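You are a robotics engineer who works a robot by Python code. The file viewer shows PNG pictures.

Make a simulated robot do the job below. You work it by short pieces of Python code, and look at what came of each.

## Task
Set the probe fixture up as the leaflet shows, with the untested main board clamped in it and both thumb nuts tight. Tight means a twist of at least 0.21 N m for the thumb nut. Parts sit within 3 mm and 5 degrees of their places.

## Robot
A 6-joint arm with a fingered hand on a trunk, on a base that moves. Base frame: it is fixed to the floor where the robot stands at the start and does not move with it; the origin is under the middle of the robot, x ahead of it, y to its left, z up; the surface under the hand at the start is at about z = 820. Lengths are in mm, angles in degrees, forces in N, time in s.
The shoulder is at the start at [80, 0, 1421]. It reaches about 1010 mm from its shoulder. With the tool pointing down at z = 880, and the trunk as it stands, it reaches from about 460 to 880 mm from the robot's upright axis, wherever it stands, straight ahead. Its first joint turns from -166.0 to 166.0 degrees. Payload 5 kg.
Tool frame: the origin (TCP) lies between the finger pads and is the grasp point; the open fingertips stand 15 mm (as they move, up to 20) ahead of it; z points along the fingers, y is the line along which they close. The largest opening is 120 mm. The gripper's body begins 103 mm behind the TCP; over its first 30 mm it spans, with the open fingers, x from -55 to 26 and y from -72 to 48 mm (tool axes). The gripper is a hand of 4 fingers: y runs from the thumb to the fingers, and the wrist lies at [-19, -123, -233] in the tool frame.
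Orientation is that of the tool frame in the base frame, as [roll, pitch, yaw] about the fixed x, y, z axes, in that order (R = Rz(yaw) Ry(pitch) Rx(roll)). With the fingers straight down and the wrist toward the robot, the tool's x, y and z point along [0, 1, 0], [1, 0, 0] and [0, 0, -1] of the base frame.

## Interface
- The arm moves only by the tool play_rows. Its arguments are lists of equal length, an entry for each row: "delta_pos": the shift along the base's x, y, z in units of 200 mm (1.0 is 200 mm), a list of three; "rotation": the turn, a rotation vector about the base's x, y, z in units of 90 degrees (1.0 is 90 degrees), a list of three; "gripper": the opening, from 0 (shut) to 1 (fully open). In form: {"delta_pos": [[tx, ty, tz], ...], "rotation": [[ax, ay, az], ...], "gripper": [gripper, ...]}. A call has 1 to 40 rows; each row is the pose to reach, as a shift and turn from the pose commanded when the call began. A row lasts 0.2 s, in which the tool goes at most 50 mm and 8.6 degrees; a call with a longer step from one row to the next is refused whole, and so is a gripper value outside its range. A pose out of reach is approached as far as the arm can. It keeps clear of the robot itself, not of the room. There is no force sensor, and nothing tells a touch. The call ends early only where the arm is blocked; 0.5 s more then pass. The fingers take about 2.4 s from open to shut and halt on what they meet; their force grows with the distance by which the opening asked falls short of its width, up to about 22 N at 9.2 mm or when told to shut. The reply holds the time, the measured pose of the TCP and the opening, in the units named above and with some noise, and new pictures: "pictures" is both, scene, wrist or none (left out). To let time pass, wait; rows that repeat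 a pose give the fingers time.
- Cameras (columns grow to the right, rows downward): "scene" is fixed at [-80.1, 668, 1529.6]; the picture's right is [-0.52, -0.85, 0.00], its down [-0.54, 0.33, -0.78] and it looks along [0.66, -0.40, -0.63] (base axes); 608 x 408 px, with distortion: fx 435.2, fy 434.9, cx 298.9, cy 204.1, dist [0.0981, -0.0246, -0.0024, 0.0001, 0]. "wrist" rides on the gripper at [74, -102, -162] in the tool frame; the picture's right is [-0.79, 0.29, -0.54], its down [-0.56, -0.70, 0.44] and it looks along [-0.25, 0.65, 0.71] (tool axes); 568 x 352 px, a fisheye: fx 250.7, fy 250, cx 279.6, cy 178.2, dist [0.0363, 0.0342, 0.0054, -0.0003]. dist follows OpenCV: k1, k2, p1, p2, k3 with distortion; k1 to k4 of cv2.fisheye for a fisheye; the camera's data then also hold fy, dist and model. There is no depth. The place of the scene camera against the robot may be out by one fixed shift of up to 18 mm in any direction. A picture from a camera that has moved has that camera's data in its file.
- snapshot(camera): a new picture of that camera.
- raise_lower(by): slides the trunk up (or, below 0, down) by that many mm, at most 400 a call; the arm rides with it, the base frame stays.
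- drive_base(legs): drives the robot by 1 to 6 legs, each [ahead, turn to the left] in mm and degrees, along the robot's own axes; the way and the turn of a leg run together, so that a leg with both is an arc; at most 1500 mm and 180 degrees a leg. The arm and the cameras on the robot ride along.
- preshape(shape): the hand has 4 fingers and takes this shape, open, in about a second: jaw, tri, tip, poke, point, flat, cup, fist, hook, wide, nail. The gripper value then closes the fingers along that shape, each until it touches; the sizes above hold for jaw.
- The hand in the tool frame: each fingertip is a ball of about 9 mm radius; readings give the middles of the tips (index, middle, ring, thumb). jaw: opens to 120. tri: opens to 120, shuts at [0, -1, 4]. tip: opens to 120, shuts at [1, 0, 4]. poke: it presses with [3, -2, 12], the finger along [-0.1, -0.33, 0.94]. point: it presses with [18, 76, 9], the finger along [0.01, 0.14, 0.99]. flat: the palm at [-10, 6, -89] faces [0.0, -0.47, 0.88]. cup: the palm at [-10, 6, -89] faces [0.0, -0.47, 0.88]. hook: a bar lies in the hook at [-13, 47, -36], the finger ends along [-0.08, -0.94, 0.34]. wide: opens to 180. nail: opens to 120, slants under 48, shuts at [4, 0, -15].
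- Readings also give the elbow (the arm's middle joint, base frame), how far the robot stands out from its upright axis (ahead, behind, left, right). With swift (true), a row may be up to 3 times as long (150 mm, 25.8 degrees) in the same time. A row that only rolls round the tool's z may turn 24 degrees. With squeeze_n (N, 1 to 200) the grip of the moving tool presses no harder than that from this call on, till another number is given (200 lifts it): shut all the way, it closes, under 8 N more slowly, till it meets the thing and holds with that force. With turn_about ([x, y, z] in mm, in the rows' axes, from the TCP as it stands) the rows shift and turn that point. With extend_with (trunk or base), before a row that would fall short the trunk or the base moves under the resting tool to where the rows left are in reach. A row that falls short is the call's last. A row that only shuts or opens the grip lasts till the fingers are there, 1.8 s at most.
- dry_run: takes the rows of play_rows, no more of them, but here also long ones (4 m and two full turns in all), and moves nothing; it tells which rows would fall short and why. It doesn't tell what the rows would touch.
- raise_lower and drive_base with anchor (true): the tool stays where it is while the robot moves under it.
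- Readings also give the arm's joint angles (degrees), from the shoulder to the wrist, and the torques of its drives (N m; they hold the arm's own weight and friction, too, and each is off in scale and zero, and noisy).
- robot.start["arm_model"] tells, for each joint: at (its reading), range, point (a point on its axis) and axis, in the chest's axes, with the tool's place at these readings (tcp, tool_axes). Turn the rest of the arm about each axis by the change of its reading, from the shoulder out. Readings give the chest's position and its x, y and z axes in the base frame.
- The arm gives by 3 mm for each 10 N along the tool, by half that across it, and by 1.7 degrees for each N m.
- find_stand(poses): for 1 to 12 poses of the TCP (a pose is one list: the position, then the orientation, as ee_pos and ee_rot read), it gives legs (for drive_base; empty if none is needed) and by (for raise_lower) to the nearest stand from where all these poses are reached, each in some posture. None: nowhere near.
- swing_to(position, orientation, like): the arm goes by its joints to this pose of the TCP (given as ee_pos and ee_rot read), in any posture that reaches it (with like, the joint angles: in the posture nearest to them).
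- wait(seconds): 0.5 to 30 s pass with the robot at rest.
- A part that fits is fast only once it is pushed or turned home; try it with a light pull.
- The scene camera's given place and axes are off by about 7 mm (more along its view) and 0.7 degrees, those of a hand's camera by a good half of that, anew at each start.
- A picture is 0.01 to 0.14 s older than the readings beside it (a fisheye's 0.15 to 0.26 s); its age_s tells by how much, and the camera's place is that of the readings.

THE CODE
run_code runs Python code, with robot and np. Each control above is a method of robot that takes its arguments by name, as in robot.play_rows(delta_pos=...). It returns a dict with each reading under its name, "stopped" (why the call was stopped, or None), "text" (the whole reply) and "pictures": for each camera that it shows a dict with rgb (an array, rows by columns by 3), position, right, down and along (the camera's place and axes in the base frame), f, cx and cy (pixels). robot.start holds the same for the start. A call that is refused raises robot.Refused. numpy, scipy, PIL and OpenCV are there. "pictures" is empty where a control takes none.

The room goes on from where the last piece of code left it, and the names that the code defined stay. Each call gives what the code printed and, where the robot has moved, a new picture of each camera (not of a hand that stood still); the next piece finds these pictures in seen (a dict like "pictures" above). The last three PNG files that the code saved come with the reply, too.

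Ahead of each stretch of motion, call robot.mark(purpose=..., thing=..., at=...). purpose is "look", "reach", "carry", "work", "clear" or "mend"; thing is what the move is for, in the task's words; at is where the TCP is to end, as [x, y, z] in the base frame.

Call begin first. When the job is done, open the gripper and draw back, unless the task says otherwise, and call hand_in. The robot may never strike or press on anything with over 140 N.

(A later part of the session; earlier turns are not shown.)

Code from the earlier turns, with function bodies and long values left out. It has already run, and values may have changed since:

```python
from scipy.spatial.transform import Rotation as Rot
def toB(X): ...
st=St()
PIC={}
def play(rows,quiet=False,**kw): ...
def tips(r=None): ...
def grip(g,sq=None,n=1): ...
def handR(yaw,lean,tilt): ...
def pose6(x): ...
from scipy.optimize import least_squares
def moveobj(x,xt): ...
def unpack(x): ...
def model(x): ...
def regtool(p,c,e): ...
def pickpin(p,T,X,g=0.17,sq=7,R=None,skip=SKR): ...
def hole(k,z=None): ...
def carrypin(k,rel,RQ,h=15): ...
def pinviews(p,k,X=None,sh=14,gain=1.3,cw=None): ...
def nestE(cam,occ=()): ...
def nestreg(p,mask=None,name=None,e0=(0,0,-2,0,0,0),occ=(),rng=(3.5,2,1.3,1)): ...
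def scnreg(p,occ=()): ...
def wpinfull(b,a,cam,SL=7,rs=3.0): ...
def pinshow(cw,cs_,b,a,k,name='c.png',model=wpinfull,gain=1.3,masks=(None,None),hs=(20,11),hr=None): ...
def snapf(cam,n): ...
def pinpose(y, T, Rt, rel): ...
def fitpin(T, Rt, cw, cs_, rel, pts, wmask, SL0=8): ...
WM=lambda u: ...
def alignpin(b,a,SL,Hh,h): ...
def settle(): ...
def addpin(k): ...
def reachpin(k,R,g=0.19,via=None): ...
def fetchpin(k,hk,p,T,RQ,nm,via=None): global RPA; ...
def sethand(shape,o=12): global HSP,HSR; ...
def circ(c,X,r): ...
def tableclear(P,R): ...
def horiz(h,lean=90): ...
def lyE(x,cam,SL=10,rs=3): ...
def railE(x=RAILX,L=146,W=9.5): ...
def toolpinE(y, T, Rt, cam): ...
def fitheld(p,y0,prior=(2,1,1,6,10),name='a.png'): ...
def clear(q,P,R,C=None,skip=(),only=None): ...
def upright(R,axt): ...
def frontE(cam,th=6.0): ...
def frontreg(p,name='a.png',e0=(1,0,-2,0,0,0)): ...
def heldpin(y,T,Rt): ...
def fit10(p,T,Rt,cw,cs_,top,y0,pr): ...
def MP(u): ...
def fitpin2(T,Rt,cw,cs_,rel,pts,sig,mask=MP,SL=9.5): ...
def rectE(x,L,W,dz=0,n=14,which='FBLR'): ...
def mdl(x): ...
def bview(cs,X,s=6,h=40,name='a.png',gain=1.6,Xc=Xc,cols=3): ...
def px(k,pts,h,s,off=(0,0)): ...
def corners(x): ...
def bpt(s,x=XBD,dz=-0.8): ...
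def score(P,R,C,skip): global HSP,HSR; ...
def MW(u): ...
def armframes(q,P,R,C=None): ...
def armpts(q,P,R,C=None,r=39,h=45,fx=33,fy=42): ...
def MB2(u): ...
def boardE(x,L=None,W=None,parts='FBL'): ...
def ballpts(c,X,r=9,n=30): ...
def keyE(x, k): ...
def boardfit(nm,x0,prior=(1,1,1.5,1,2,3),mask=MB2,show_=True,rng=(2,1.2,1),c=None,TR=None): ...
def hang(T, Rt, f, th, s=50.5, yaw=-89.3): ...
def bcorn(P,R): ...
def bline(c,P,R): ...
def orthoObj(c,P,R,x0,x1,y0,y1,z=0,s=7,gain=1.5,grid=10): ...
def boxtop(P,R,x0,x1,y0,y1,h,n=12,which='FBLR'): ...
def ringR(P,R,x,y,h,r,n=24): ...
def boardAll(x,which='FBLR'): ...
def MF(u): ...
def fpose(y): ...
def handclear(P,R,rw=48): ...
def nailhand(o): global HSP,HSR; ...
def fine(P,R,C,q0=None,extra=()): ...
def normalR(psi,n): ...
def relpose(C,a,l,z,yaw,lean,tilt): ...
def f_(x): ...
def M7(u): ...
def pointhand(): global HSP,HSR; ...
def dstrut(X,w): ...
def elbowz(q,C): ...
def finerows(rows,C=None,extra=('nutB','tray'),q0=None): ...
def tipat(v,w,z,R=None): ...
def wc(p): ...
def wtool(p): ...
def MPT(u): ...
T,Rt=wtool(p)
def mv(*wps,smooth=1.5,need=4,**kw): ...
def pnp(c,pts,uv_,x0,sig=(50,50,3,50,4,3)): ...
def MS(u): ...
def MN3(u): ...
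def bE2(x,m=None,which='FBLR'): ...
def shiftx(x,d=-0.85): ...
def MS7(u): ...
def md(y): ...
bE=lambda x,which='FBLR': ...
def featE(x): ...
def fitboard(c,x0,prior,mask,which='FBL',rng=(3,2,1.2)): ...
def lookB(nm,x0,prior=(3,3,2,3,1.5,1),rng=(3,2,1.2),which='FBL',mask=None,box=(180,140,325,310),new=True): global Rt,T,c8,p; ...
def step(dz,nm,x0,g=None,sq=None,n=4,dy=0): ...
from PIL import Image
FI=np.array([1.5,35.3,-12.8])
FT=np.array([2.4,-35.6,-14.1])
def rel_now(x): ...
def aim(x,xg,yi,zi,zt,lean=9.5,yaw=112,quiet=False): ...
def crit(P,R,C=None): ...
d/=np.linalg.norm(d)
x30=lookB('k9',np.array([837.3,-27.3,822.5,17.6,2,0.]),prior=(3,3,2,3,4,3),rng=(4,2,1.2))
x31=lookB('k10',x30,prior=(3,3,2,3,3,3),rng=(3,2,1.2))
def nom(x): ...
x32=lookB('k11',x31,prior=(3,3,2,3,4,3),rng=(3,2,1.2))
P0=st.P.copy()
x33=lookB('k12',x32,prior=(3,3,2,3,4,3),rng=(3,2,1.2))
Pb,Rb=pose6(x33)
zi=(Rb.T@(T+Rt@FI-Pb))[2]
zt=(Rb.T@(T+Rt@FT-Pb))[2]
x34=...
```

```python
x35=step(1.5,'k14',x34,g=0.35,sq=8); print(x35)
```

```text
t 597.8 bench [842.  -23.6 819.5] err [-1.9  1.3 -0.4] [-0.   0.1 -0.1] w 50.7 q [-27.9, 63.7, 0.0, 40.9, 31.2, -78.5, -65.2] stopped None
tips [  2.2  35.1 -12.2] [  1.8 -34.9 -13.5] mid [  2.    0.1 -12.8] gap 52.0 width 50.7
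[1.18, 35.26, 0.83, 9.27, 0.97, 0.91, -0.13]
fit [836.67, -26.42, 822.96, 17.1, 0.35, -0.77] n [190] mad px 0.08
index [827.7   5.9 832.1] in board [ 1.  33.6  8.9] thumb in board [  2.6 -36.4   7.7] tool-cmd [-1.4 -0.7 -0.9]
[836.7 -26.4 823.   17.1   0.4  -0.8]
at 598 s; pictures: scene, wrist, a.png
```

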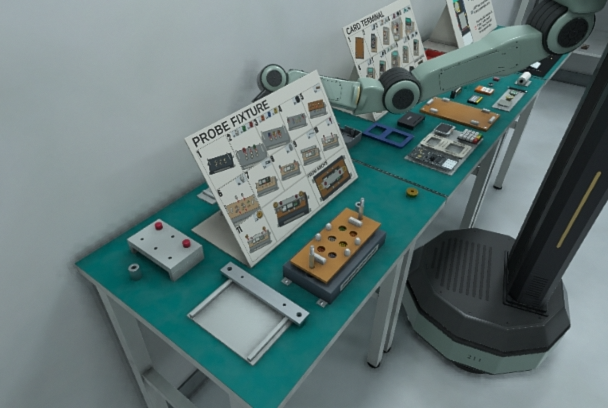

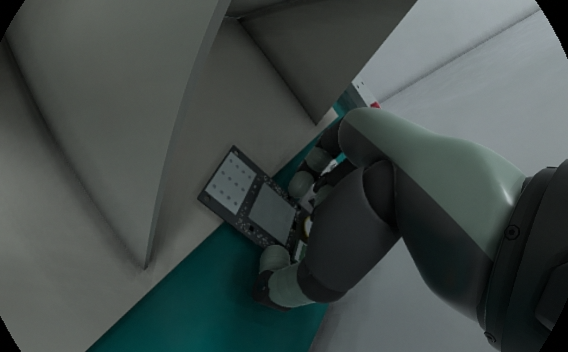

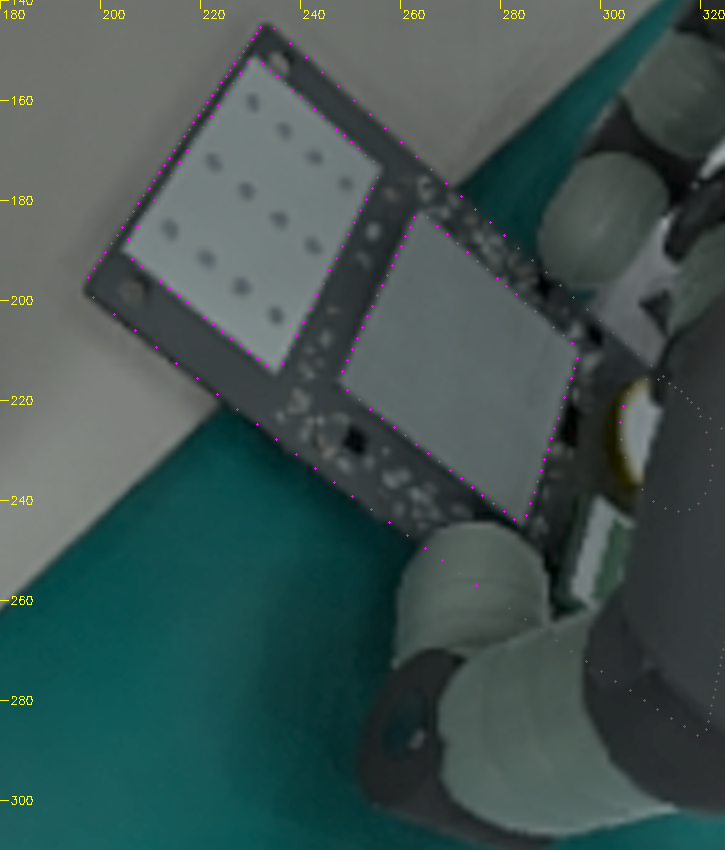

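```python
import cv2
from scipy.ndimage import map_coordinates, gaussian_filter
def shiftof(a,b,box):
    A=PIC[a]['rgb'].astype(float).mean(2); Bm=PIC[b]['rgb'].astype(float).mean(2)
    x0,y0,x1,y1=box; yy,xx=np.mgrid[y0:y1,x0:x1]
    A=gaussian_filter(A,0.7); Bm=gaussian_filter(Bm,0.7)
    def f_(u): return (map_coordinates(Bm,[yy+u[1],xx+u[0]],order=1)*u[2]+u[3]-A[yy,xx]).ravel()
    s_=least_squares(f_,[0,0,1,0],loss='soft_l1',f_scale=2,diff_step=None,x_scale=[1,1,.1,5]); return s_.x[:2].round(2)
for n in ('k1','k2','k3','k4','k5','k6','k7','k8','k9','k10','k11','k12','k13','k14'):
    print(n,'index',shiftof('k10',n,(293,168,315,192)),'idx joint',shiftof('k10',n,(303,148,325,172)),'thumb',shiftof('k10',n,(258,250,290,278)),'th joint',shiftof('k10',n,(255,275,285,303)),np.array(PIC[n]['r']['fingertips'])[[0,3]].ravel(),PIC[n]['r']['gripper_width'])
ims=[np.array(Image.fromarray(PIC[n]['rgb'][140:310,240:340]).resize((400,680),Image.LANCZOS)).astype(float) for n in ('k4','k11','k13','k14')]
Image.fromarray(np.clip(np.concatenate(ims,1)*1.7,0,255).astype(np.uint8)).save('b.png')
```

```text
k1 index [0.3 1.7] idx joint [-0.1  1.8] thumb [ 0.8 -0. ] th joint [ 0.6 -0.3] [  1.8  33.5 -10.9   2.6 -34.6 -13.8] 51.8
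k2 index [0.1 1.8] idx joint [-0.1  1.7] thumb [ 0.2 -0.4] th joint [ 0.3 -0.8] [  1.8  33.5 -10.9   1.2 -34.5 -13.3] 51.9
k3 index [-0.5  1.5] idx joint [-0.5  1.6] thumb [-0.  -0.6] th joint [ 0.3 -1.1] [  1.8  33.5 -10.9   1.2 -34.5 -13.3] 51.9
k4 index [-0.6  1.6] idx joint [-0.6  2.2] thumb [-0.  -0.5] th joint [ 0.5 -1.1] [  1.8  33.5 -10.9   1.2 -34.5 -13.3] 51.9
k5 index [-0.6  2.9] idx joint [-0.6  3.3] thumb [ 2.4 -6. ] th joint [-0.3 -4.9] [  3.2  30.2 -12.9   2.2 -30.8 -14.9] 38.7
k6 index [0.5 1.8] idx joint [0.4 2. ] thumb [ 3.2 -6.9] th joint [-0.5 -5.2] [  3.2  29.6 -15.    2.6 -30.3 -16.9] 41.0
k7 index [0.6 0.4] idx joint [0.9 0.6] thumb [0.3 0. ] th joint [0.6 0. ] [  1.5  35.3 -12.8   2.4 -35.6 -14.1] 50.7
k8 index [ 0.7 -0.2] idx joint [ 0.5 -0.3] thumb [0.9 0. ] th joint [0.7 0. ] [  1.5  35.3 -12.8   1.6 -35.4 -13.9] 50.7
k9 index [0.6 0.1] idx joint [0.2 0. ] thumb [0. 0.] th joint [-0. -0.] [  1.7  33.7 -13.    1.7 -36.  -14. ] 50.9
k10 index [0. 0.] idx joint [0. 0.] thumb [0. 0.] th joint [0. 0.] [  2.1  35.4 -11.8   1.7 -36.  -14. ] 51.1
k11 index [0.1 0. ] idx joint [0.  0.1] thumb [ 0.1 -0. ] th joint [-0.  -0.1] [  2.1  35.4 -11.8   1.7 -36.  -14. ] 51.1
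k12 index [ 0.8 -0.2] idx joint [ 0.5 -0.3] thumb [0.8 0.1] th joint [0.1 0.3] [  1.8  34.8 -12.2   1.5 -36.5 -14.1] 50.8
k13 index [ 0.1 -0.1] idx joint [-0.2 -0.1] thumb [ 0.9 -0.7] th joint [ 0.1 -0.6] [  2.2  35.1 -12.2   1.8 -34.9 -13.5] 50.7
k14 index [ 0. -0.] idx joint [-0.3 -0.1] thumb [ 1.  -0.8] th joint [ 0.2 -0.6] [  2.2  35.1 -12.2   1.8 -34.9 -13.5] 50.7
at 598 s; pictures: b.png
```

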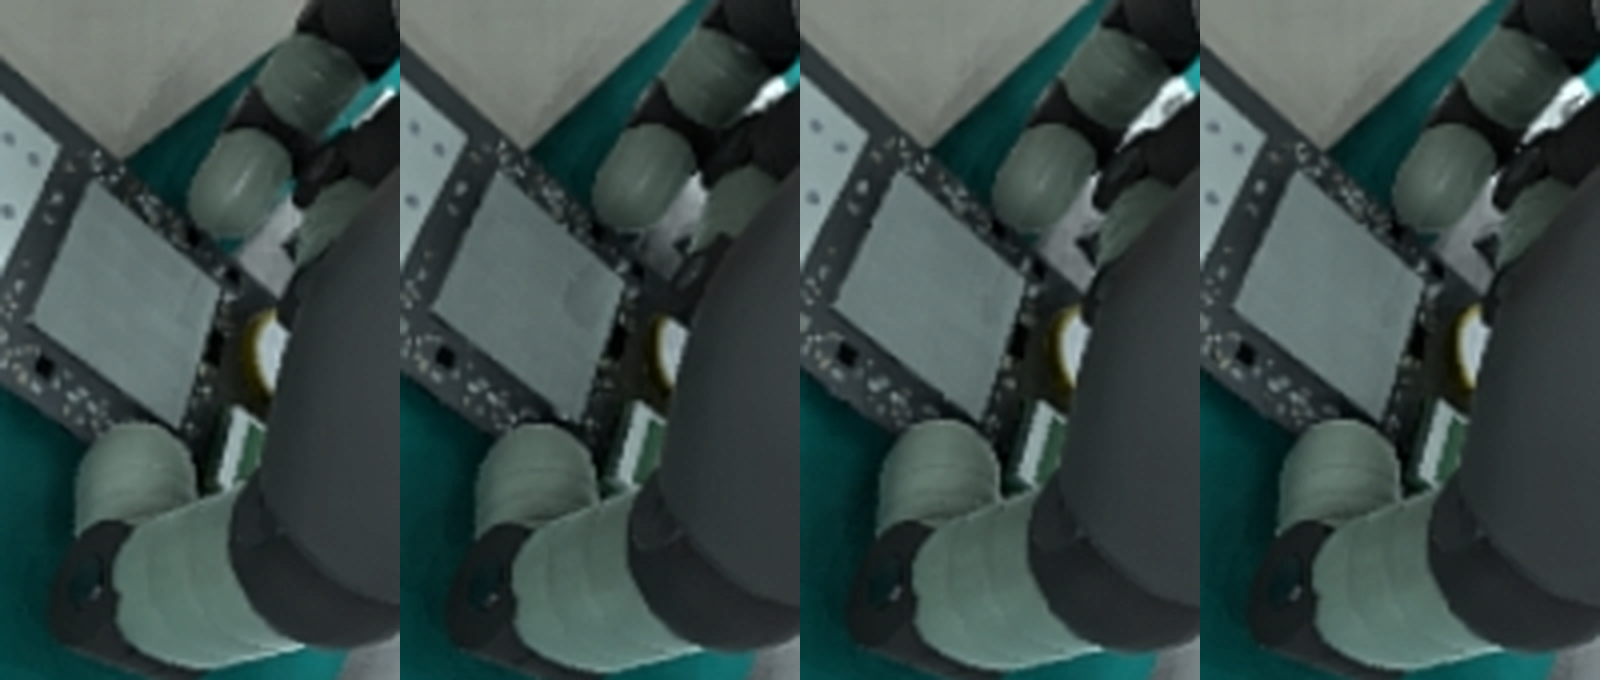

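```python
P0=st.P.copy(); R0=st.R.copy()
play([(P0+[0,0,-0.2],R0,51.0/120),(P0+[0,0,-0.4],R0,51.0/120)]); settle(); tips(); print(st.r['joint torques'])
x36=lookB('k15',x34,prior=(3,3,2,3,4,3)); print(x36); nom(x36)
def fsh(n): print(n,'index',shiftof('k10',n,(293,168,315,192)),'idx joint',shiftof('k10',n,(303,148,325,172)),'thumb',shiftof('k10',n,(258,250,290,278)),'th joint',shiftof('k10',n,(255,275,285,303)))
fsh('k15')
```

```text
t 599.2 bench [842.2 -23.6 819.6] err [-1.7  1.3  0.1] [ 0.   0.  -0.1] w 50.8 q [-27.9, 63.7, 0.0, 40.9, 31.2, -78.5, -65.2] stopped None
tips [  2.   34.9 -12.5] [  1.9 -35.2 -13.8] mid [  1.9  -0.2 -13.2] gap 52.1 width 50.7
[1.46, 34.84, 0.68, 9.29, 0.98, 0.89, -0.04]
fit [836.73, -26.26, 822.94, 16.82, 0.55, -0.75] n [188] mad px 0.08
index [827.9   5.8 832.5] in board [ 0.9 33.3  9.2] thumb in board [  2.6 -36.8   8.2] tool-cmd [-1.4 -0.7 -0.5]
[836.7 -26.3 822.9  16.8   0.5  -0.7]
nominal index [ 1.4 33.7  9.6] thumb [  2.1 -37.2   8.4]
k15 index [ 0.3 -0.2] idx joint [-0.1 -0.3] thumb [ 0.7 -0.3] th joint [ 0.1 -0.2]
at 600 s; pictures: scene, wrist, a.png
```

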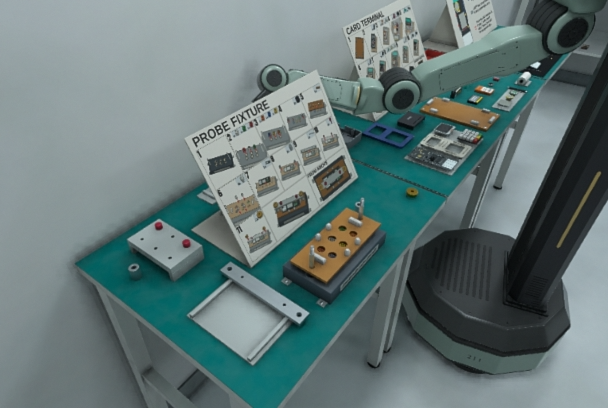

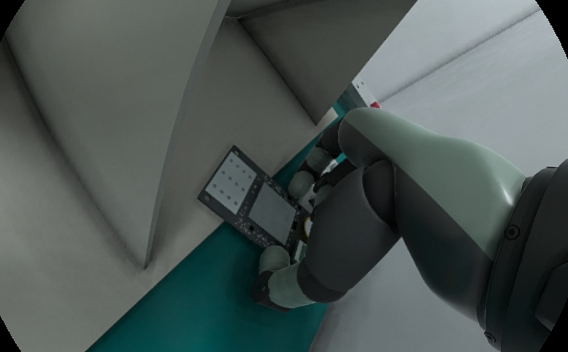

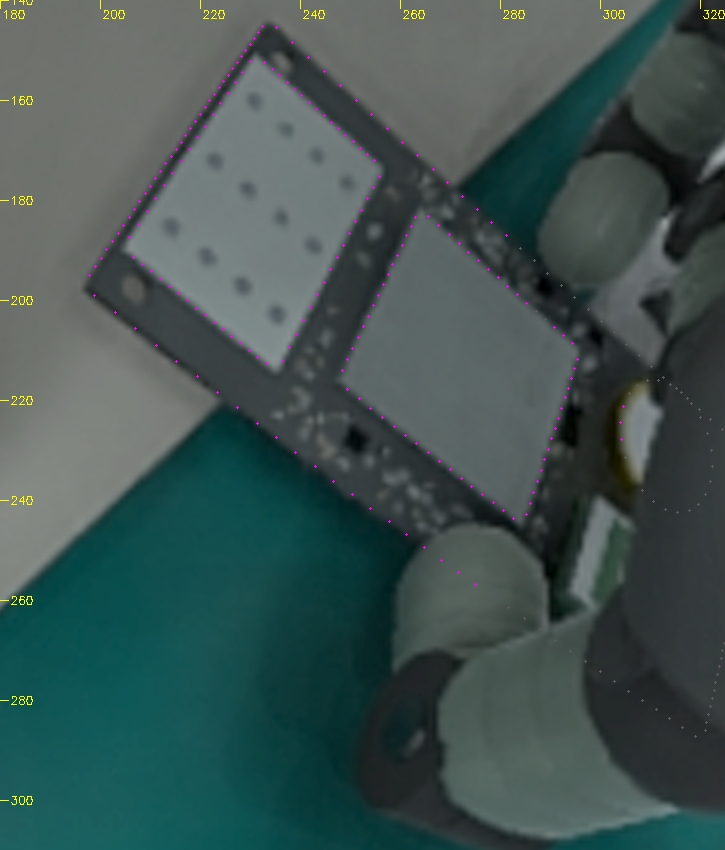

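```python
P0=st.P.copy(); R0=st.R.copy()
play([(P0+[0,0,-0.45],R0,st.g),(P0+[0,0,-0.9],R0,st.g)]); settle(); print(st.r['joint torques'])
x37=lookB('k16',x36,prior=(3,3,2,3,4,3)); print(x37); nom(x37); fsh('k16')
Pb,Rb=pose6(x37); zi=(Rb.T@(T+Rt@FI-Pb))[2]
if 8.35<zi<9.0:
    grip(0.3,sq=8); settle(); tips(); print(st.r['joint torques'])
    x38=lookB('k17',x37,prior=(3,3,3,3,4,6),rng=(4,2,1.2)); print(x38); fsh('k17')
```

```text
t 600.6 bench [842.1 -25.1 820.9] err [-1.8 -0.2  2.3] [ 0.   0.  -0.1] w 50.8 q [-27.9, 63.7, 0.0, 40.7, 31.1, -78.3, -65.3] stopped None
[0.99, 33.6, 0.71, 8.95, 0.87, 0.8, -0.04]
fit [838.21, -26.22, 821.7, 16.58, 1.07, -0.25] n [188] mad px 0.07
index [829.6   5.5 829.5] in board [ 0.8 33.   7.2] thumb in board [  2.8 -36.9   7.8] tool-cmd [ 0.2 -0.8 -1.5]
[838.2 -26.2 821.7  16.6   1.1  -0.2]
nominal index [ 1.2 33.6  8.6] thumb [  2.2 -37.3   8.1]
k16 index [ 0.5 -0.3] idx joint [ 0.2 -0.5] thumb [ 0.7 -0.9] th joint [ 0.  -0.7]
t 601.9 bench [841.9 -25.1 820.6] err [-2.  -0.1  2. ] [0.2 0.1 0. ] w 51.0 q [-27.9, 63.7, 0.0, 40.7, 31.2, -78.3, -65.4] stopped None
tips [  2.1  34.7 -11.5] [  2.2 -35.1 -14. ] mid [  2.2  -0.2 -12.8] gap 51.8 width 50.5
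[1.54, 34.01, 0.74, 8.44, 0.79, 0.82, -0.08]
fit [838.11, -26.73, 821.7, 15.9, 1.12, -0.27] n [187] mad px 0.07
index [829.5   5.6 829.4] in board [ 0.6 33.6  7. ] thumb in board [  3.  -36.2   7.9] tool-cmd [ 0.1 -0.7 -1.6]
[838.1 -26.7 821.7  15.9   1.1  -0.3]
k17 index [0.4 0.1] idx joint [-0.1  0. ] thumb [ 0.3 -1.3] th joint [-0.7 -1. ]
at 602 s; pictures: scene, wrist, a.png
```

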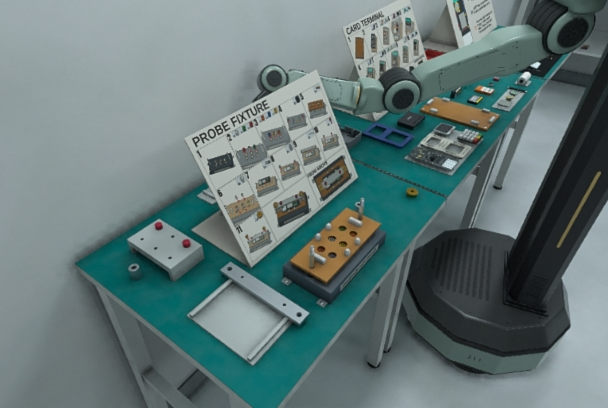

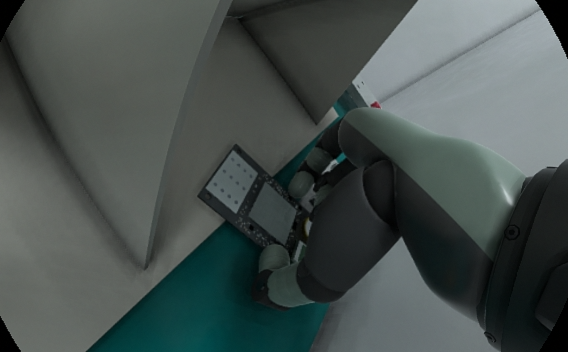

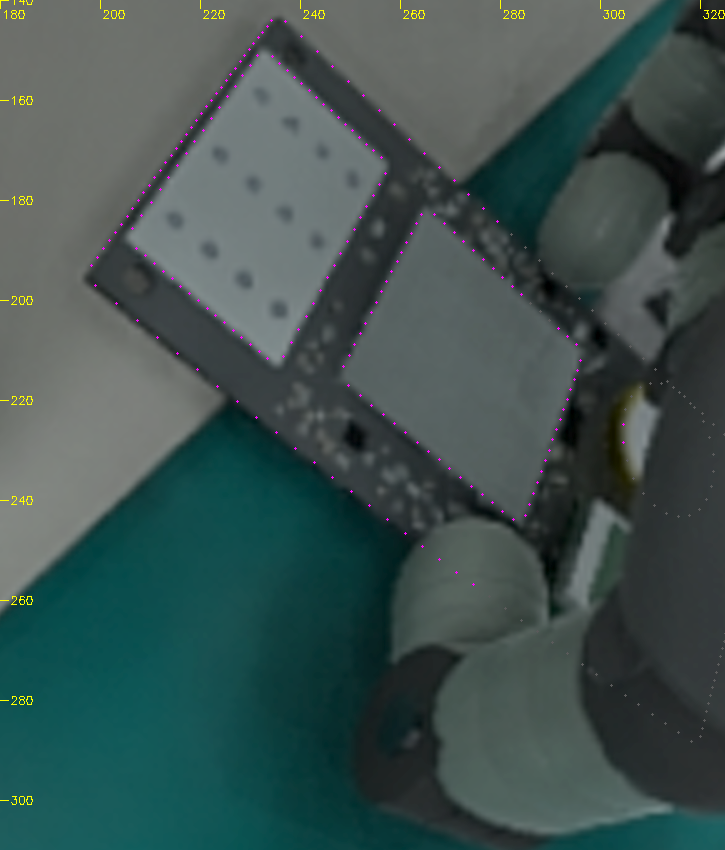

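```python
x39=step(1.5,'k18',x38); print(x39); nom(x39); fsh('k18')
```

```text
t 603.4 bench [842.  -25.  821.2] err [-1.9 -0.1  1.1] [0.1 0.  0. ] w 50.9 q [-27.9, 63.7, 0.0, 40.7, 31.1, -78.4, -65.3] stopped None
tips [  2.3  33.8 -12.1] [  2.4 -34.3 -13.6] mid [  2.3  -0.2 -12.8] gap 50.1 width 50.9
[1.31, 34.5, 0.41, 9.24, 0.97, 0.91, -0.12]
fit [836.86, -26.8, 822.5, 16.47, 0.78, -0.81] n [187] mad px 0.08
index [827.8   4.3 831.8] in board [ 0.3 32.5  8.9] thumb in board [  2.1 -35.6   8.3] tool-cmd [-1.6 -1.1 -1.2]
[836.9 -26.8 822.5  16.5   0.8  -0.8]
nominal index [ 0.9 34.   9.8] thumb [  2.  -36.9   8.8]
k18 index [0.1 0.2] idx joint [-0.2  0.2] thumb [ 0.6 -1.1] th joint [ 0.  -1.1]
at 604 s; pictures: scene, wrist, a.png
```

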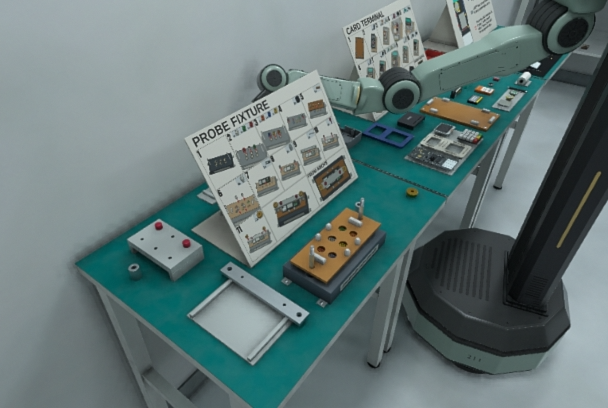

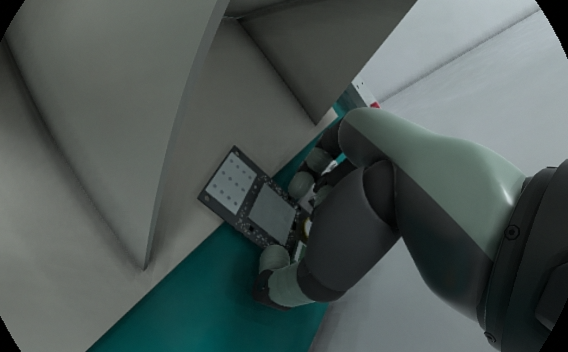

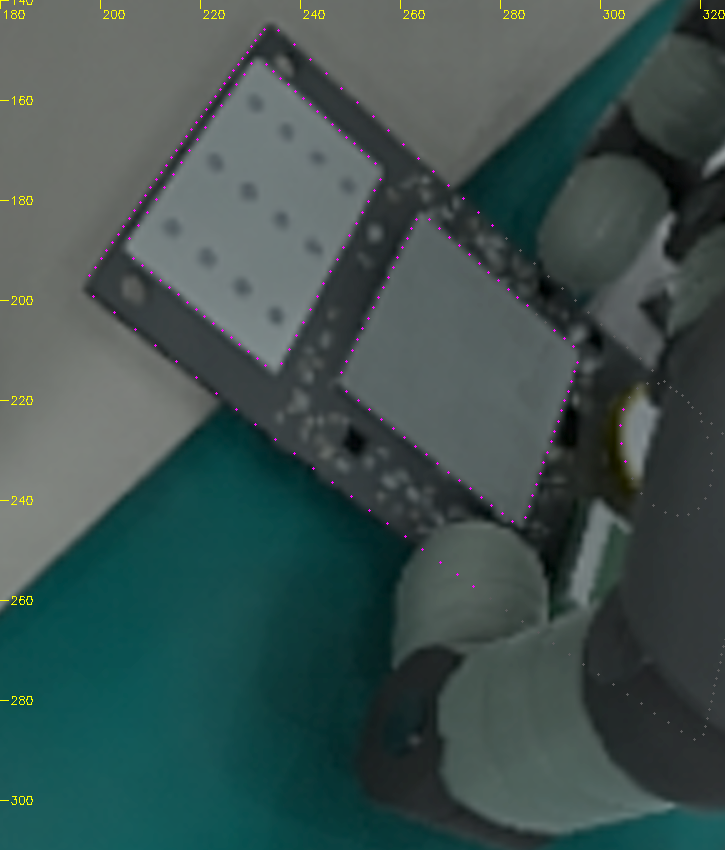

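```python
P0=st.P.copy(); R0=st.R.copy(); R1=handR(107.2,9.5,-2.05)
play([(P0-0.2*d,R0,52.0/120),(P0-0.4*d+[0,0,0.1],R1,52.0/120)]); settle(); tips(); print(st.r['joint torques'])
x40=lookB('k19',x39,prior=(3,3,2,3,4,3)); print(x40); nom(x40); fsh('k19')
```

```text
t 604.8 bench [841.3 -25.9 821.2] err [-2.8 -0.6  1. ] [-0.  -0.1 -0.1] w 51.6 q [-28.1, 63.3, 0.0, 42.0, 30.2, -78.7, -64.0] stopped None
tips [  2.6  35.2 -10.8] [  2.4 -35.  -13.3] mid [  2.5   0.1 -12.1] gap 52.2 width 52.2
[1.0, 34.44, 0.66, 9.08, 0.86, 0.92, -0.11]
fit [838.01, -25.86, 823.33, 16.24, 1.57, -0.21] n [191] mad px 0.07
index [828.9   6.8 831.7] in board [ 0.4 34.1  7.4] thumb in board [  1.8 -36.1   9.2] tool-cmd [-0.5  0.2 -0. ]
[838.  -25.9 823.3  16.2   1.6  -0.2]
nominal index [ 1.2 34.2  9.6] thumb [  1.7 -36.8  10. ]
k19 index [-0.5  0.7] idx joint [-1.3  0.4] thumb [-0.2 -0.3] th joint [ 0.3 -0.8]
at 605 s; pictures: scene, wrist, a.png
```

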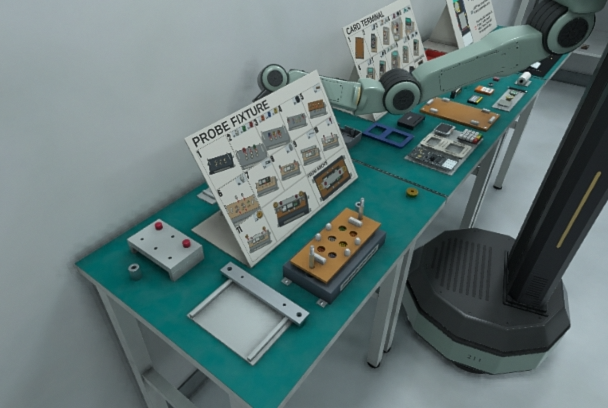

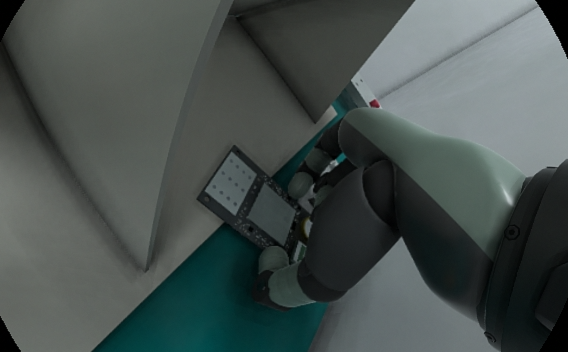

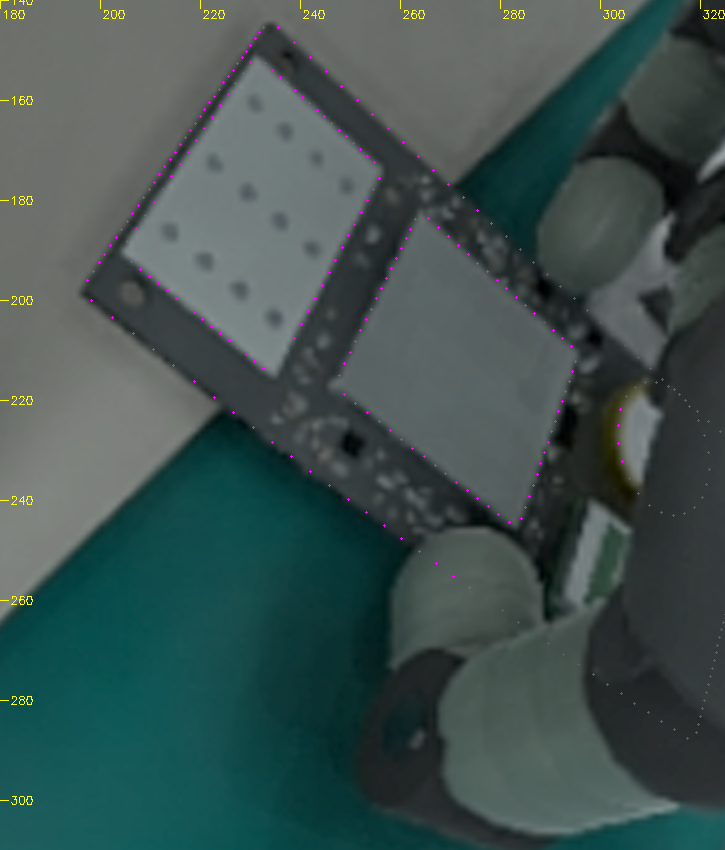

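```python
P0=st.P.copy(); R1=handR(106.8,9.5,-2.3)
rows=[(P0+[0,0,2.2],R1,st.g),(P0+[0,0,4.5],R1,st.g),(P0+[0,0,4.5],R1,st.g),(P0+[0,0,4.5],R1,50.8/120)]
finerows(rows); play(rows); settle(); tips(); print(st.r['joint torques'])
x41=lookB('k20',x40,prior=(3,3,2,3,4,3)); print(x41); nom(x41); fsh('k20')
```

```text
fine: worst (10.9, 'leaf', -243, 1001) row 1 of 4 lowest elbow 1000 q end [-28.  64.   0.  42.  30. -79. -64.]
t 606.4 bench [841.5 -25.3 825.7] err [-2.6 -0.   1. ] [-0.2  0.   0.4] w 51.5 q [-28.0, 63.6, 0.0, 42.1, 30.3, -79.1, -63.8] stopped None
tips [  1.2  34.2 -12.3] [  2.5 -34.  -14.4] mid [  1.9   0.1 -13.4] gap 50.2 width 50.8
[1.05, 35.09, 0.75, 9.34, 0.97, 0.93, -0.07]
fit [835.73, -25.23, 826.04, 16.57, -2.61, -0.79] n [128] mad px 0.13
index [828.8   5.9 837.7] in board [ 2.4 31.2 13. ] thumb in board [  1.8 -36.9   9.3] tool-cmd [-2.  -0.  -0.2]
[835.7 -25.2 826.   16.6  -2.6  -0.8]
nominal index [ 2.  32.3 13.6] thumb [  2.  -38.5   8.9]
k20 index [0.1 0.1] idx joint [-0.3 -0.4] thumb [ 0.7 -1.7] th joint [ 0.6 -1.9]
at 607 s; pictures: scene, wrist, a.png
```

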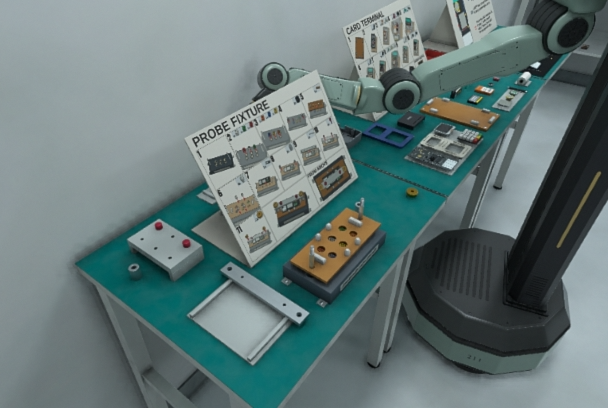

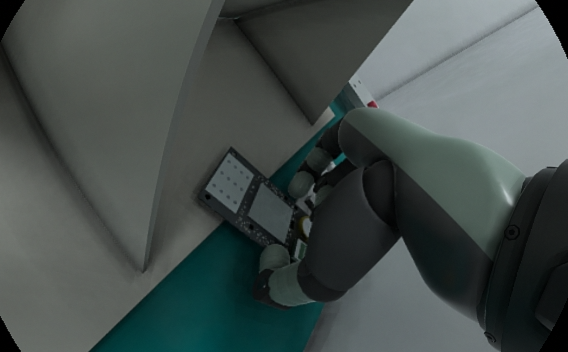

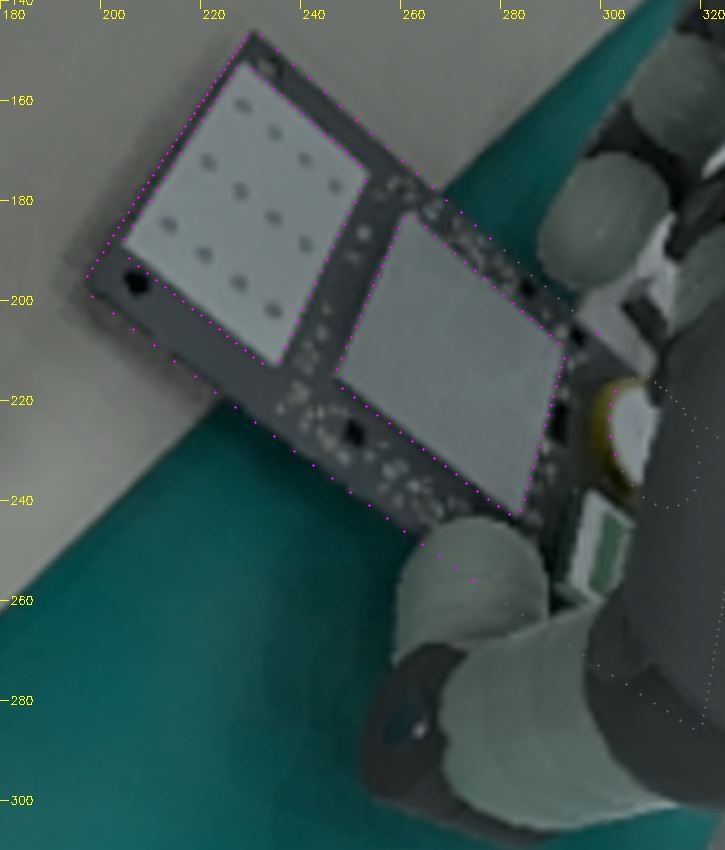

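```python
x42=lookB('k20',x41,prior=(4,4,3,4,5,5),rng=(3,2,1.2),new=False); print(x42); nom(x42)
x42=lookB('k20',x42,prior=(4,4,3,4,5,5),rng=(2,1.2),new=False); print(x42); nom(x42)
print(toB(bcorn(*pose6(x42))).round(1))
```

```text
fit [835.62, -24.92, 826.02, 16.16, -4.18, -0.75] n [189] mad px 0.08
index [828.8   5.9 837.7] in board [ 2.2 30.5 13.9] thumb in board [  2.1 -37.5   8.3] tool-cmd [-2.  -0.  -0.2]
[835.6 -24.9 826.   16.2  -4.2  -0.8]
nominal index [ 1.8 31.6 14.4] thumb [  2.2 -39.    7.8]
fit [835.61, -24.94, 826.03, 16.18, -4.19, -0.72] n [189] mad px 0.09
index [828.8   5.9 837.7] in board [ 2.2 30.5 13.9] thumb in board [  2.1 -37.5   8.2] tool-cmd [-2.  -0.  -0.2]
[835.6 -24.9 826.   16.2  -4.2  -0.7]
nominal index [ 1.9 31.6 14.4] thumb [  2.2 -39.    7.8]
[[765.2 -14.3 823. ]
 [781.9 -71.8 827.4]
 [906.  -35.6 829. ]
 [889.4  21.9 824.7]
 [765.2 -14.3 823. ]]
at 607 s; pictures: a.png
```

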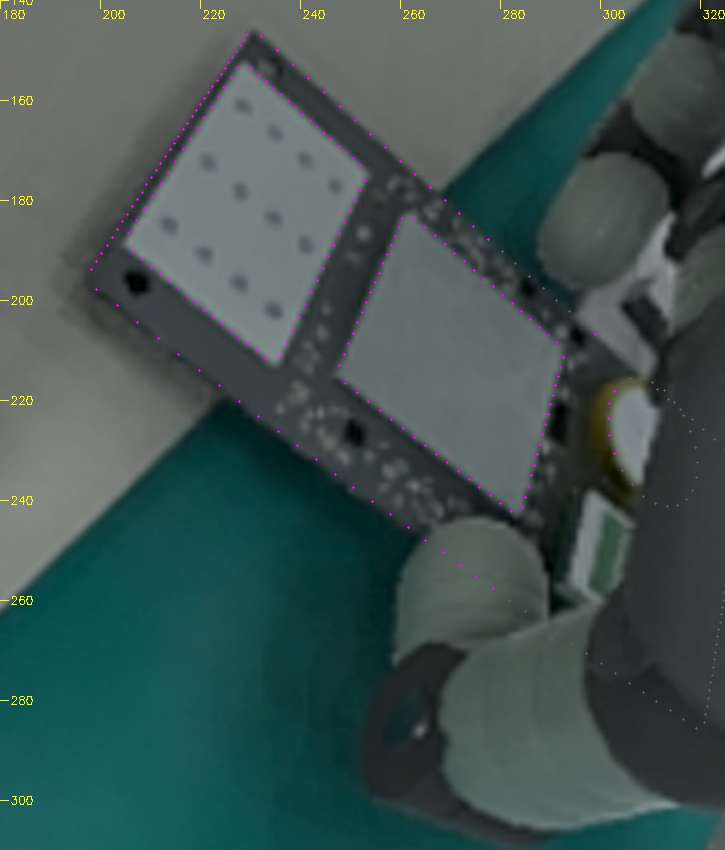

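```python
xr=np.array([835.6,-24.9,822.5,16.2,1.5,-0.25])
Pa,Ra=aim(xr,1.7,32.6,12.0,8.3,9.5,106.8); Pb_,Rb_=aim(xr,1.7,34.9,12.0,8.3,9.5,106.8)
mv(dict(P=Pa,R=Ra,n=3),dict(P=Pb_,R=Rb_,n=2),smooth=0.6); settle(); tips(); print(st.r['joint torques'])
x43=lookB('k21',xr,prior=(3,3,2,3,4,3)); print(x43); nom(x43); fsh('k21')
```

```text
aim [843.6 -24.8 819.9] [-5.7]
aim [843.  -22.5 820. ] [-5.7]
fine: worst (13.3, 'leaf', -243, 998) row 0 of 6 lowest elbow 989 q end [-27.  62.   0.  43.  34. -77. -66.]
t 608.3 bench [840.  -21.5 822.1] err [-2.9  1.1  2.1] [-0.1 -0.  -0. ] w 50.8 q [-27.2, 61.6, 0.0, 44.0, 33.8, -77.8, -64.9] stopped None
tips [  1.2  34.2 -12.3] [  2.3 -33.8 -13.7] mid [  1.8   0.2 -13. ] gap 50.0 width 50.8
[0.9, 34.11, 0.63, 8.93, 1.07, 1.02, -0.1]
fit [834.8, -22.78, 822.7, 14.98, 1.91, 0.03] n [192] mad px 0.08
index [827.5   7.1 834.7] in board [ 0.6 31.2 11. ] thumb in board [  2.6 -36.8   7.9] tool-cmd [-2.4 -0.7 -0.4]
[834.8 -22.8 822.7  15.    1.9   0. ]
nominal index [ 0.2 32.2 11.5] thumb [  2.5 -38.6   8.2]
k21 index [ 0.1 -0.2] idx joint [-0.1 -0.2] thumb [ 1.  -1.6] th joint [ 0.4 -1.6]
at 609 s; pictures: scene, wrist, a.png
```

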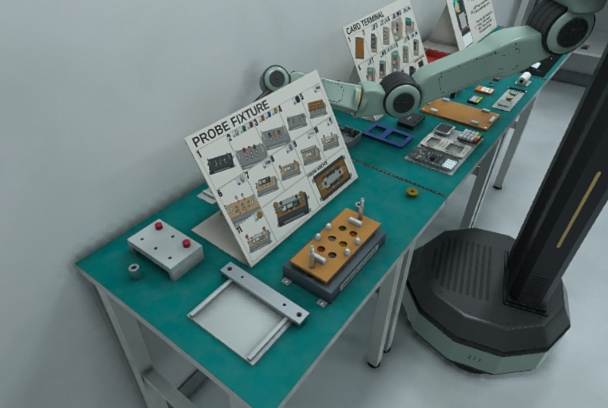

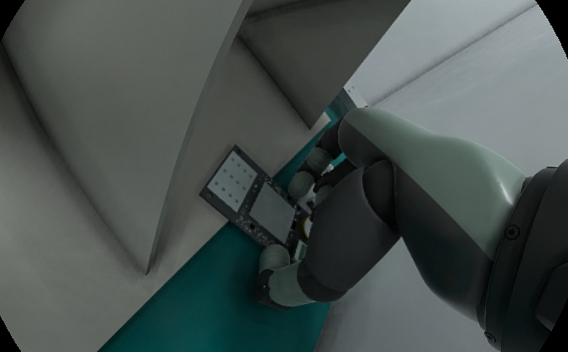

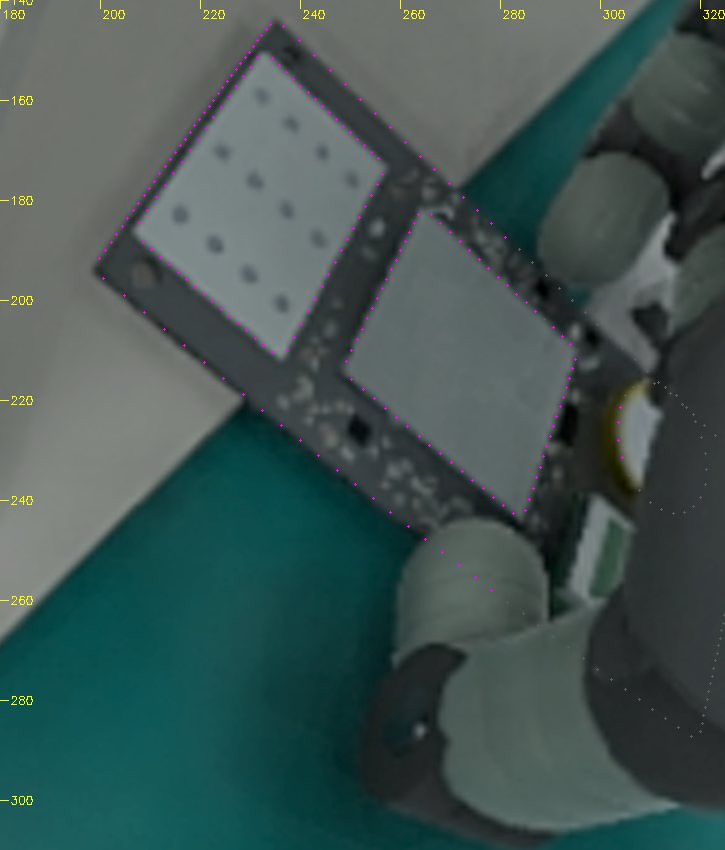

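```python
xr=x43.copy(); xr[4]=1.5; xr[5]=-0.25
Pa,Ra=aim(xr,1.7,33.6,13.0,9.6,9.5,105.6); Pb_,Rb_=aim(xr,1.7,34.1,12.6,9.5,9.5,105.6); Pc_,Rc_=aim(xr,1.7,34.1,9.55,9.5,9.5,105.6)
print(crit(Pc_,Rc_))
g=52/120
rows=[(st.P+[0,0,0.8],st.R.copy(),g),(Pa,Ra,g),(Pb_,Rb_,g)]
for t in (0.33,0.67,1): rows.append((Pb_+(Pc_-Pb_)*t,Rot.from_rotvec(Rot.from_matrix(Rc_@Rb_.T).as_rotvec()*t).as_matrix()@Rb_,g))
finerows(rows); play(rows); settle(); tips(); print(st.r['joint torques'])
x44=lookB('k22',xr,prior=(3,3,2,3,4,3)); print(x44); nom(x44); fsh('k22')
```

```text
aim [842.9 -21.3 821.5] [-5.3]
aim [842.8 -20.9 821.2] [-5.]
aim [843.  -21.4 819.7] [-2.5]
((9.7, 'leaf', -242), array([-22.,  34., 142.]), array([ 736., -223., 1009.]), array([ 861., -155., 1047.]), array([-28.,  63.,   0.,  41.,  30., -77., -63.]), 998)
fine: worst (9.7, 'leaf', -242, 998) row 5 of 6 lowest elbow 989 q end [-28.  63.   0.  41.  30. -77. -63.]
t 610.4 bench [841.1 -21.5 822.2] err [-1.9 -0.1  2.5] [ 0.2  0.2 -0.2] w 51.3 q [-28.3, 62.6, 0.0, 43.0, 30.1, -77.8, -62.2] stopped None
tips [  2.   34.8 -12.5] [  1.5 -34.8 -12.6] mid [  1.8   0.  -12.6] gap 51.6 width 51.3
[1.37, 33.76, 0.61, 9.08, 0.92, 0.92, -0.1]
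fit [833.84, -22.35, 823.23, 13.47, 2.12, 0.11] n [186] mad px 0.07
index [826.8   9.8 833.5] in board [ 0.7 33.2  9. ] thumb in board [  3.9 -36.3   8.4] tool-cmd [-3.  -0.6  0.1]
[833.8 -22.3 823.2  13.5   2.1   0.1]
nominal index [ 1.1 33.8  9.4] thumb [  2.8 -37.1   9.7]
k22 index [-0.3  0.2] idx joint [-0.9  0.1] thumb [-0.  -0.6] th joint [ 0.  -0.9]
at 611 s; pictures: scene, wrist, a.png
```

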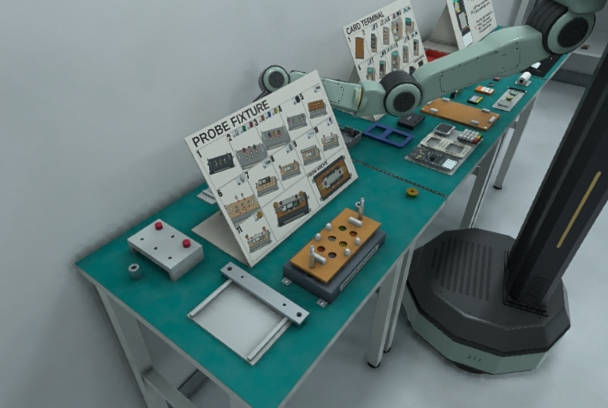

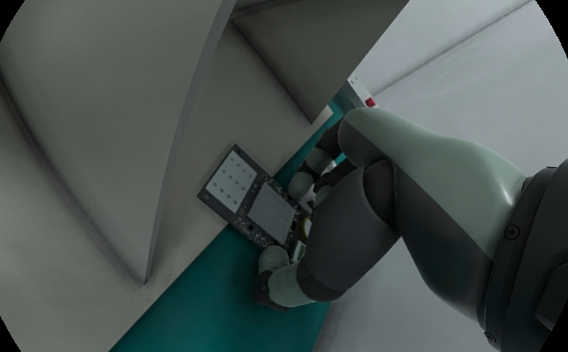

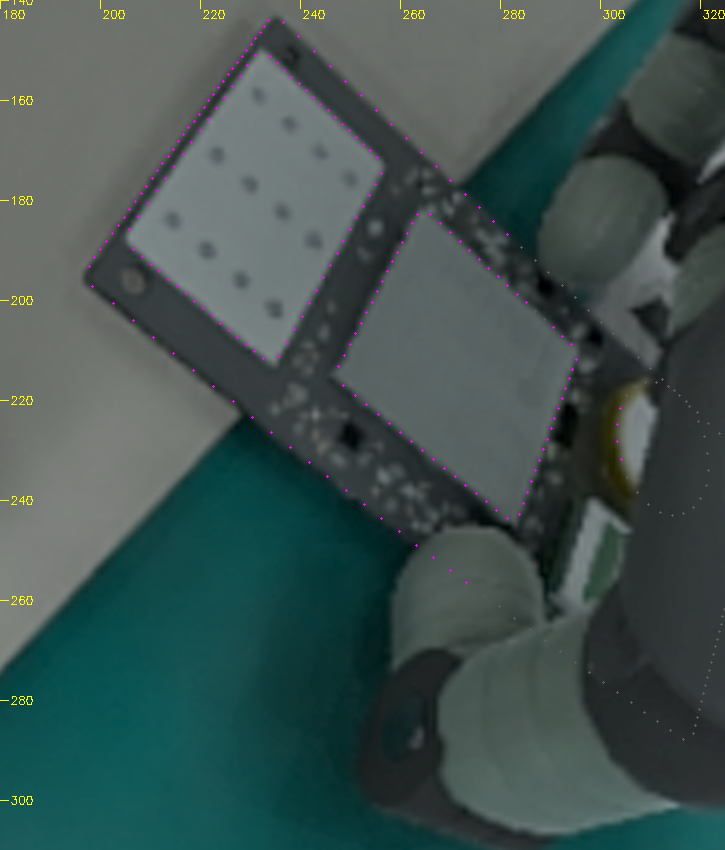

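```python
grip(0.33,sq=8); settle(); tips(); print(st.r['joint torques'])
x45=lookB('k23',x44,prior=(3,3,3,3,4,6),rng=(4,2,1.2)); print(x45); nom(x45); fsh('k23')
```

```text
t 611.8 bench [841.1 -21.6 821.8] err [-1.8 -0.2  2.1] [ 0.2  0.3 -0.3] w 51.3 q [-28.3, 62.6, 0.0, 43.0, 30.2, -77.8, -62.3] stopped None
tips [  2.   34.8 -12.5] [  1.3 -34.9 -13.8] mid [  1.6  -0.1 -13.2] gap 51.7 width 51.3
[1.23, 35.09, 0.5, 9.41, 0.94, 0.96, -0.06]
fit [833.57, -22.32, 823.16, 13.18, 0.99, -0.48] n [189] mad px 0.07
index [826.9   9.7 833.1] in board [ 0.9 32.9  9.4] thumb in board [  4.5 -36.7   8.5] tool-cmd [-3.  -0.6 -0.3]
[833.6 -22.3 823.2  13.2   1.   -0.5]
nominal index [ 1.3 33.4  9.8] thumb [  3.4 -37.5   8.6]
k23 index [-0.6  0.1] idx joint [-1.3 -0.1] thumb [ 0.6 -1.3] th joint [ 0.1 -1.1]
at 612 s; pictures: scene, wrist, a.png
```

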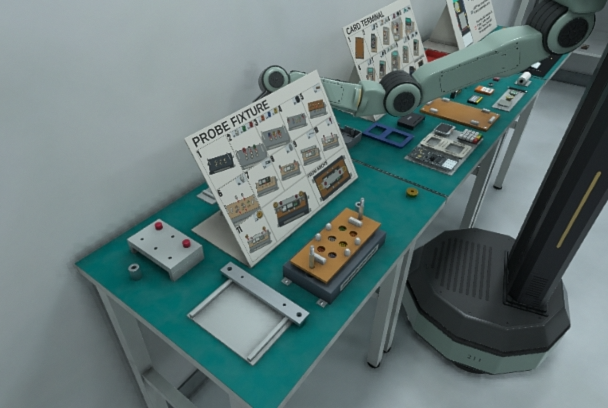

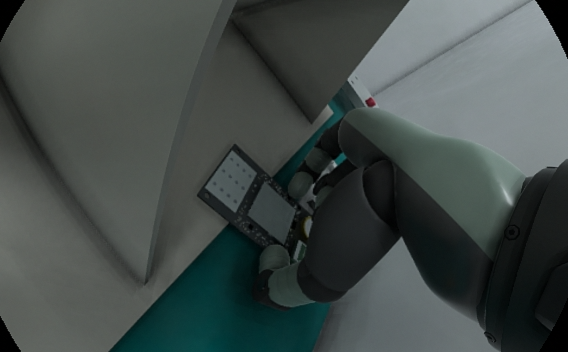

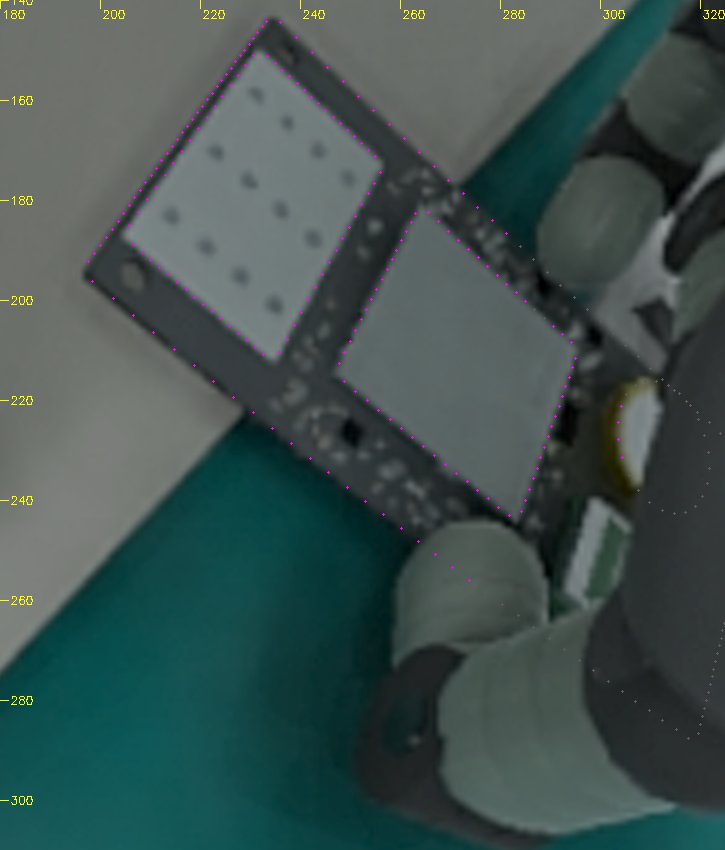

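```python
grip(0.0,sq=14); settle(); tips(); print(st.r['joint torques']); print(st.r['text'])
x46=lookB('k24',x45,prior=(3,3,3,3,4,6),rng=(4,2,1.2)); print(x46); nom(x46); fsh('k24')
```

```text
t 612.9 bench [841.1 -21.6 821.8] err [-1.8 -0.2  2.1] [ 0.3  0.2 -0.1] w 51.3 q [-28.3, 62.6, 0.0, 43.0, 30.2, -77.8, -62.3] stopped None
tips [  2.   34.8 -12.5] [  1.3 -34.9 -13.8] mid [  1.6  -0.1 -13.2] gap 51.7 width 51.3
[0.97, 34.8, 0.74, 9.51, 0.94, 0.99, -0.1]
time_s: 613.5
ee_pos: [797.8, 267.4, 821.8]
ee_rot: [177.1, 9.4, -144.6]
gripper_width: 51.3
shape: nail
fingertips: [[2.0, 34.8, -12.5], [-10.6, -3.3, -64.0], [-33.1, -6.8, -74.1], [1.3, -34.9, -13.8]]
joint angles: [-28.3, 62.6, 0.0, 43.0, 30.2, -77.8, -62.3]
joint torques: [0.97, 34.8, 0.74, 9.51, 0.94, 0.99, -0.1]
elbow: [722.5, -159.8, 994.5]
trunk travel left (down, up): [-424.0, 416.0]
robot x, y, heading: [500.4, -556.0, 37.3]
stands out: [779.0, 296.0, 552.0, 338.0]
chest position: [499.6, -553.4, 1146.7]
chest axes: [[0.7955, 0.606, -0.0001], [-0.606, 0.7955, -0.0002], [0.0, 0.0002, 1.0]]
fit [833.48, -22.28, 823.13, 13.19, 1.01, -0.48] n [186] mad px 0.08
index [826.8   9.8 833.1] in board [ 0.9 32.9  9.4] thumb in board [  4.5 -36.7   8.6] tool-cmd [-3.1 -0.6 -0.3]
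[833.5 -22.3 823.1  13.2   1.   -0.5]
nominal index [ 1.3 33.4  9.8] thumb [  3.4 -37.5   8.7]
k24 index [-0.6  0.3] idx joint [-1.3 -0.1] thumb [ 0.6 -1.3] th joint [ 0.1 -1.1]
at 613 s; pictures: scene, wrist, a.png
```

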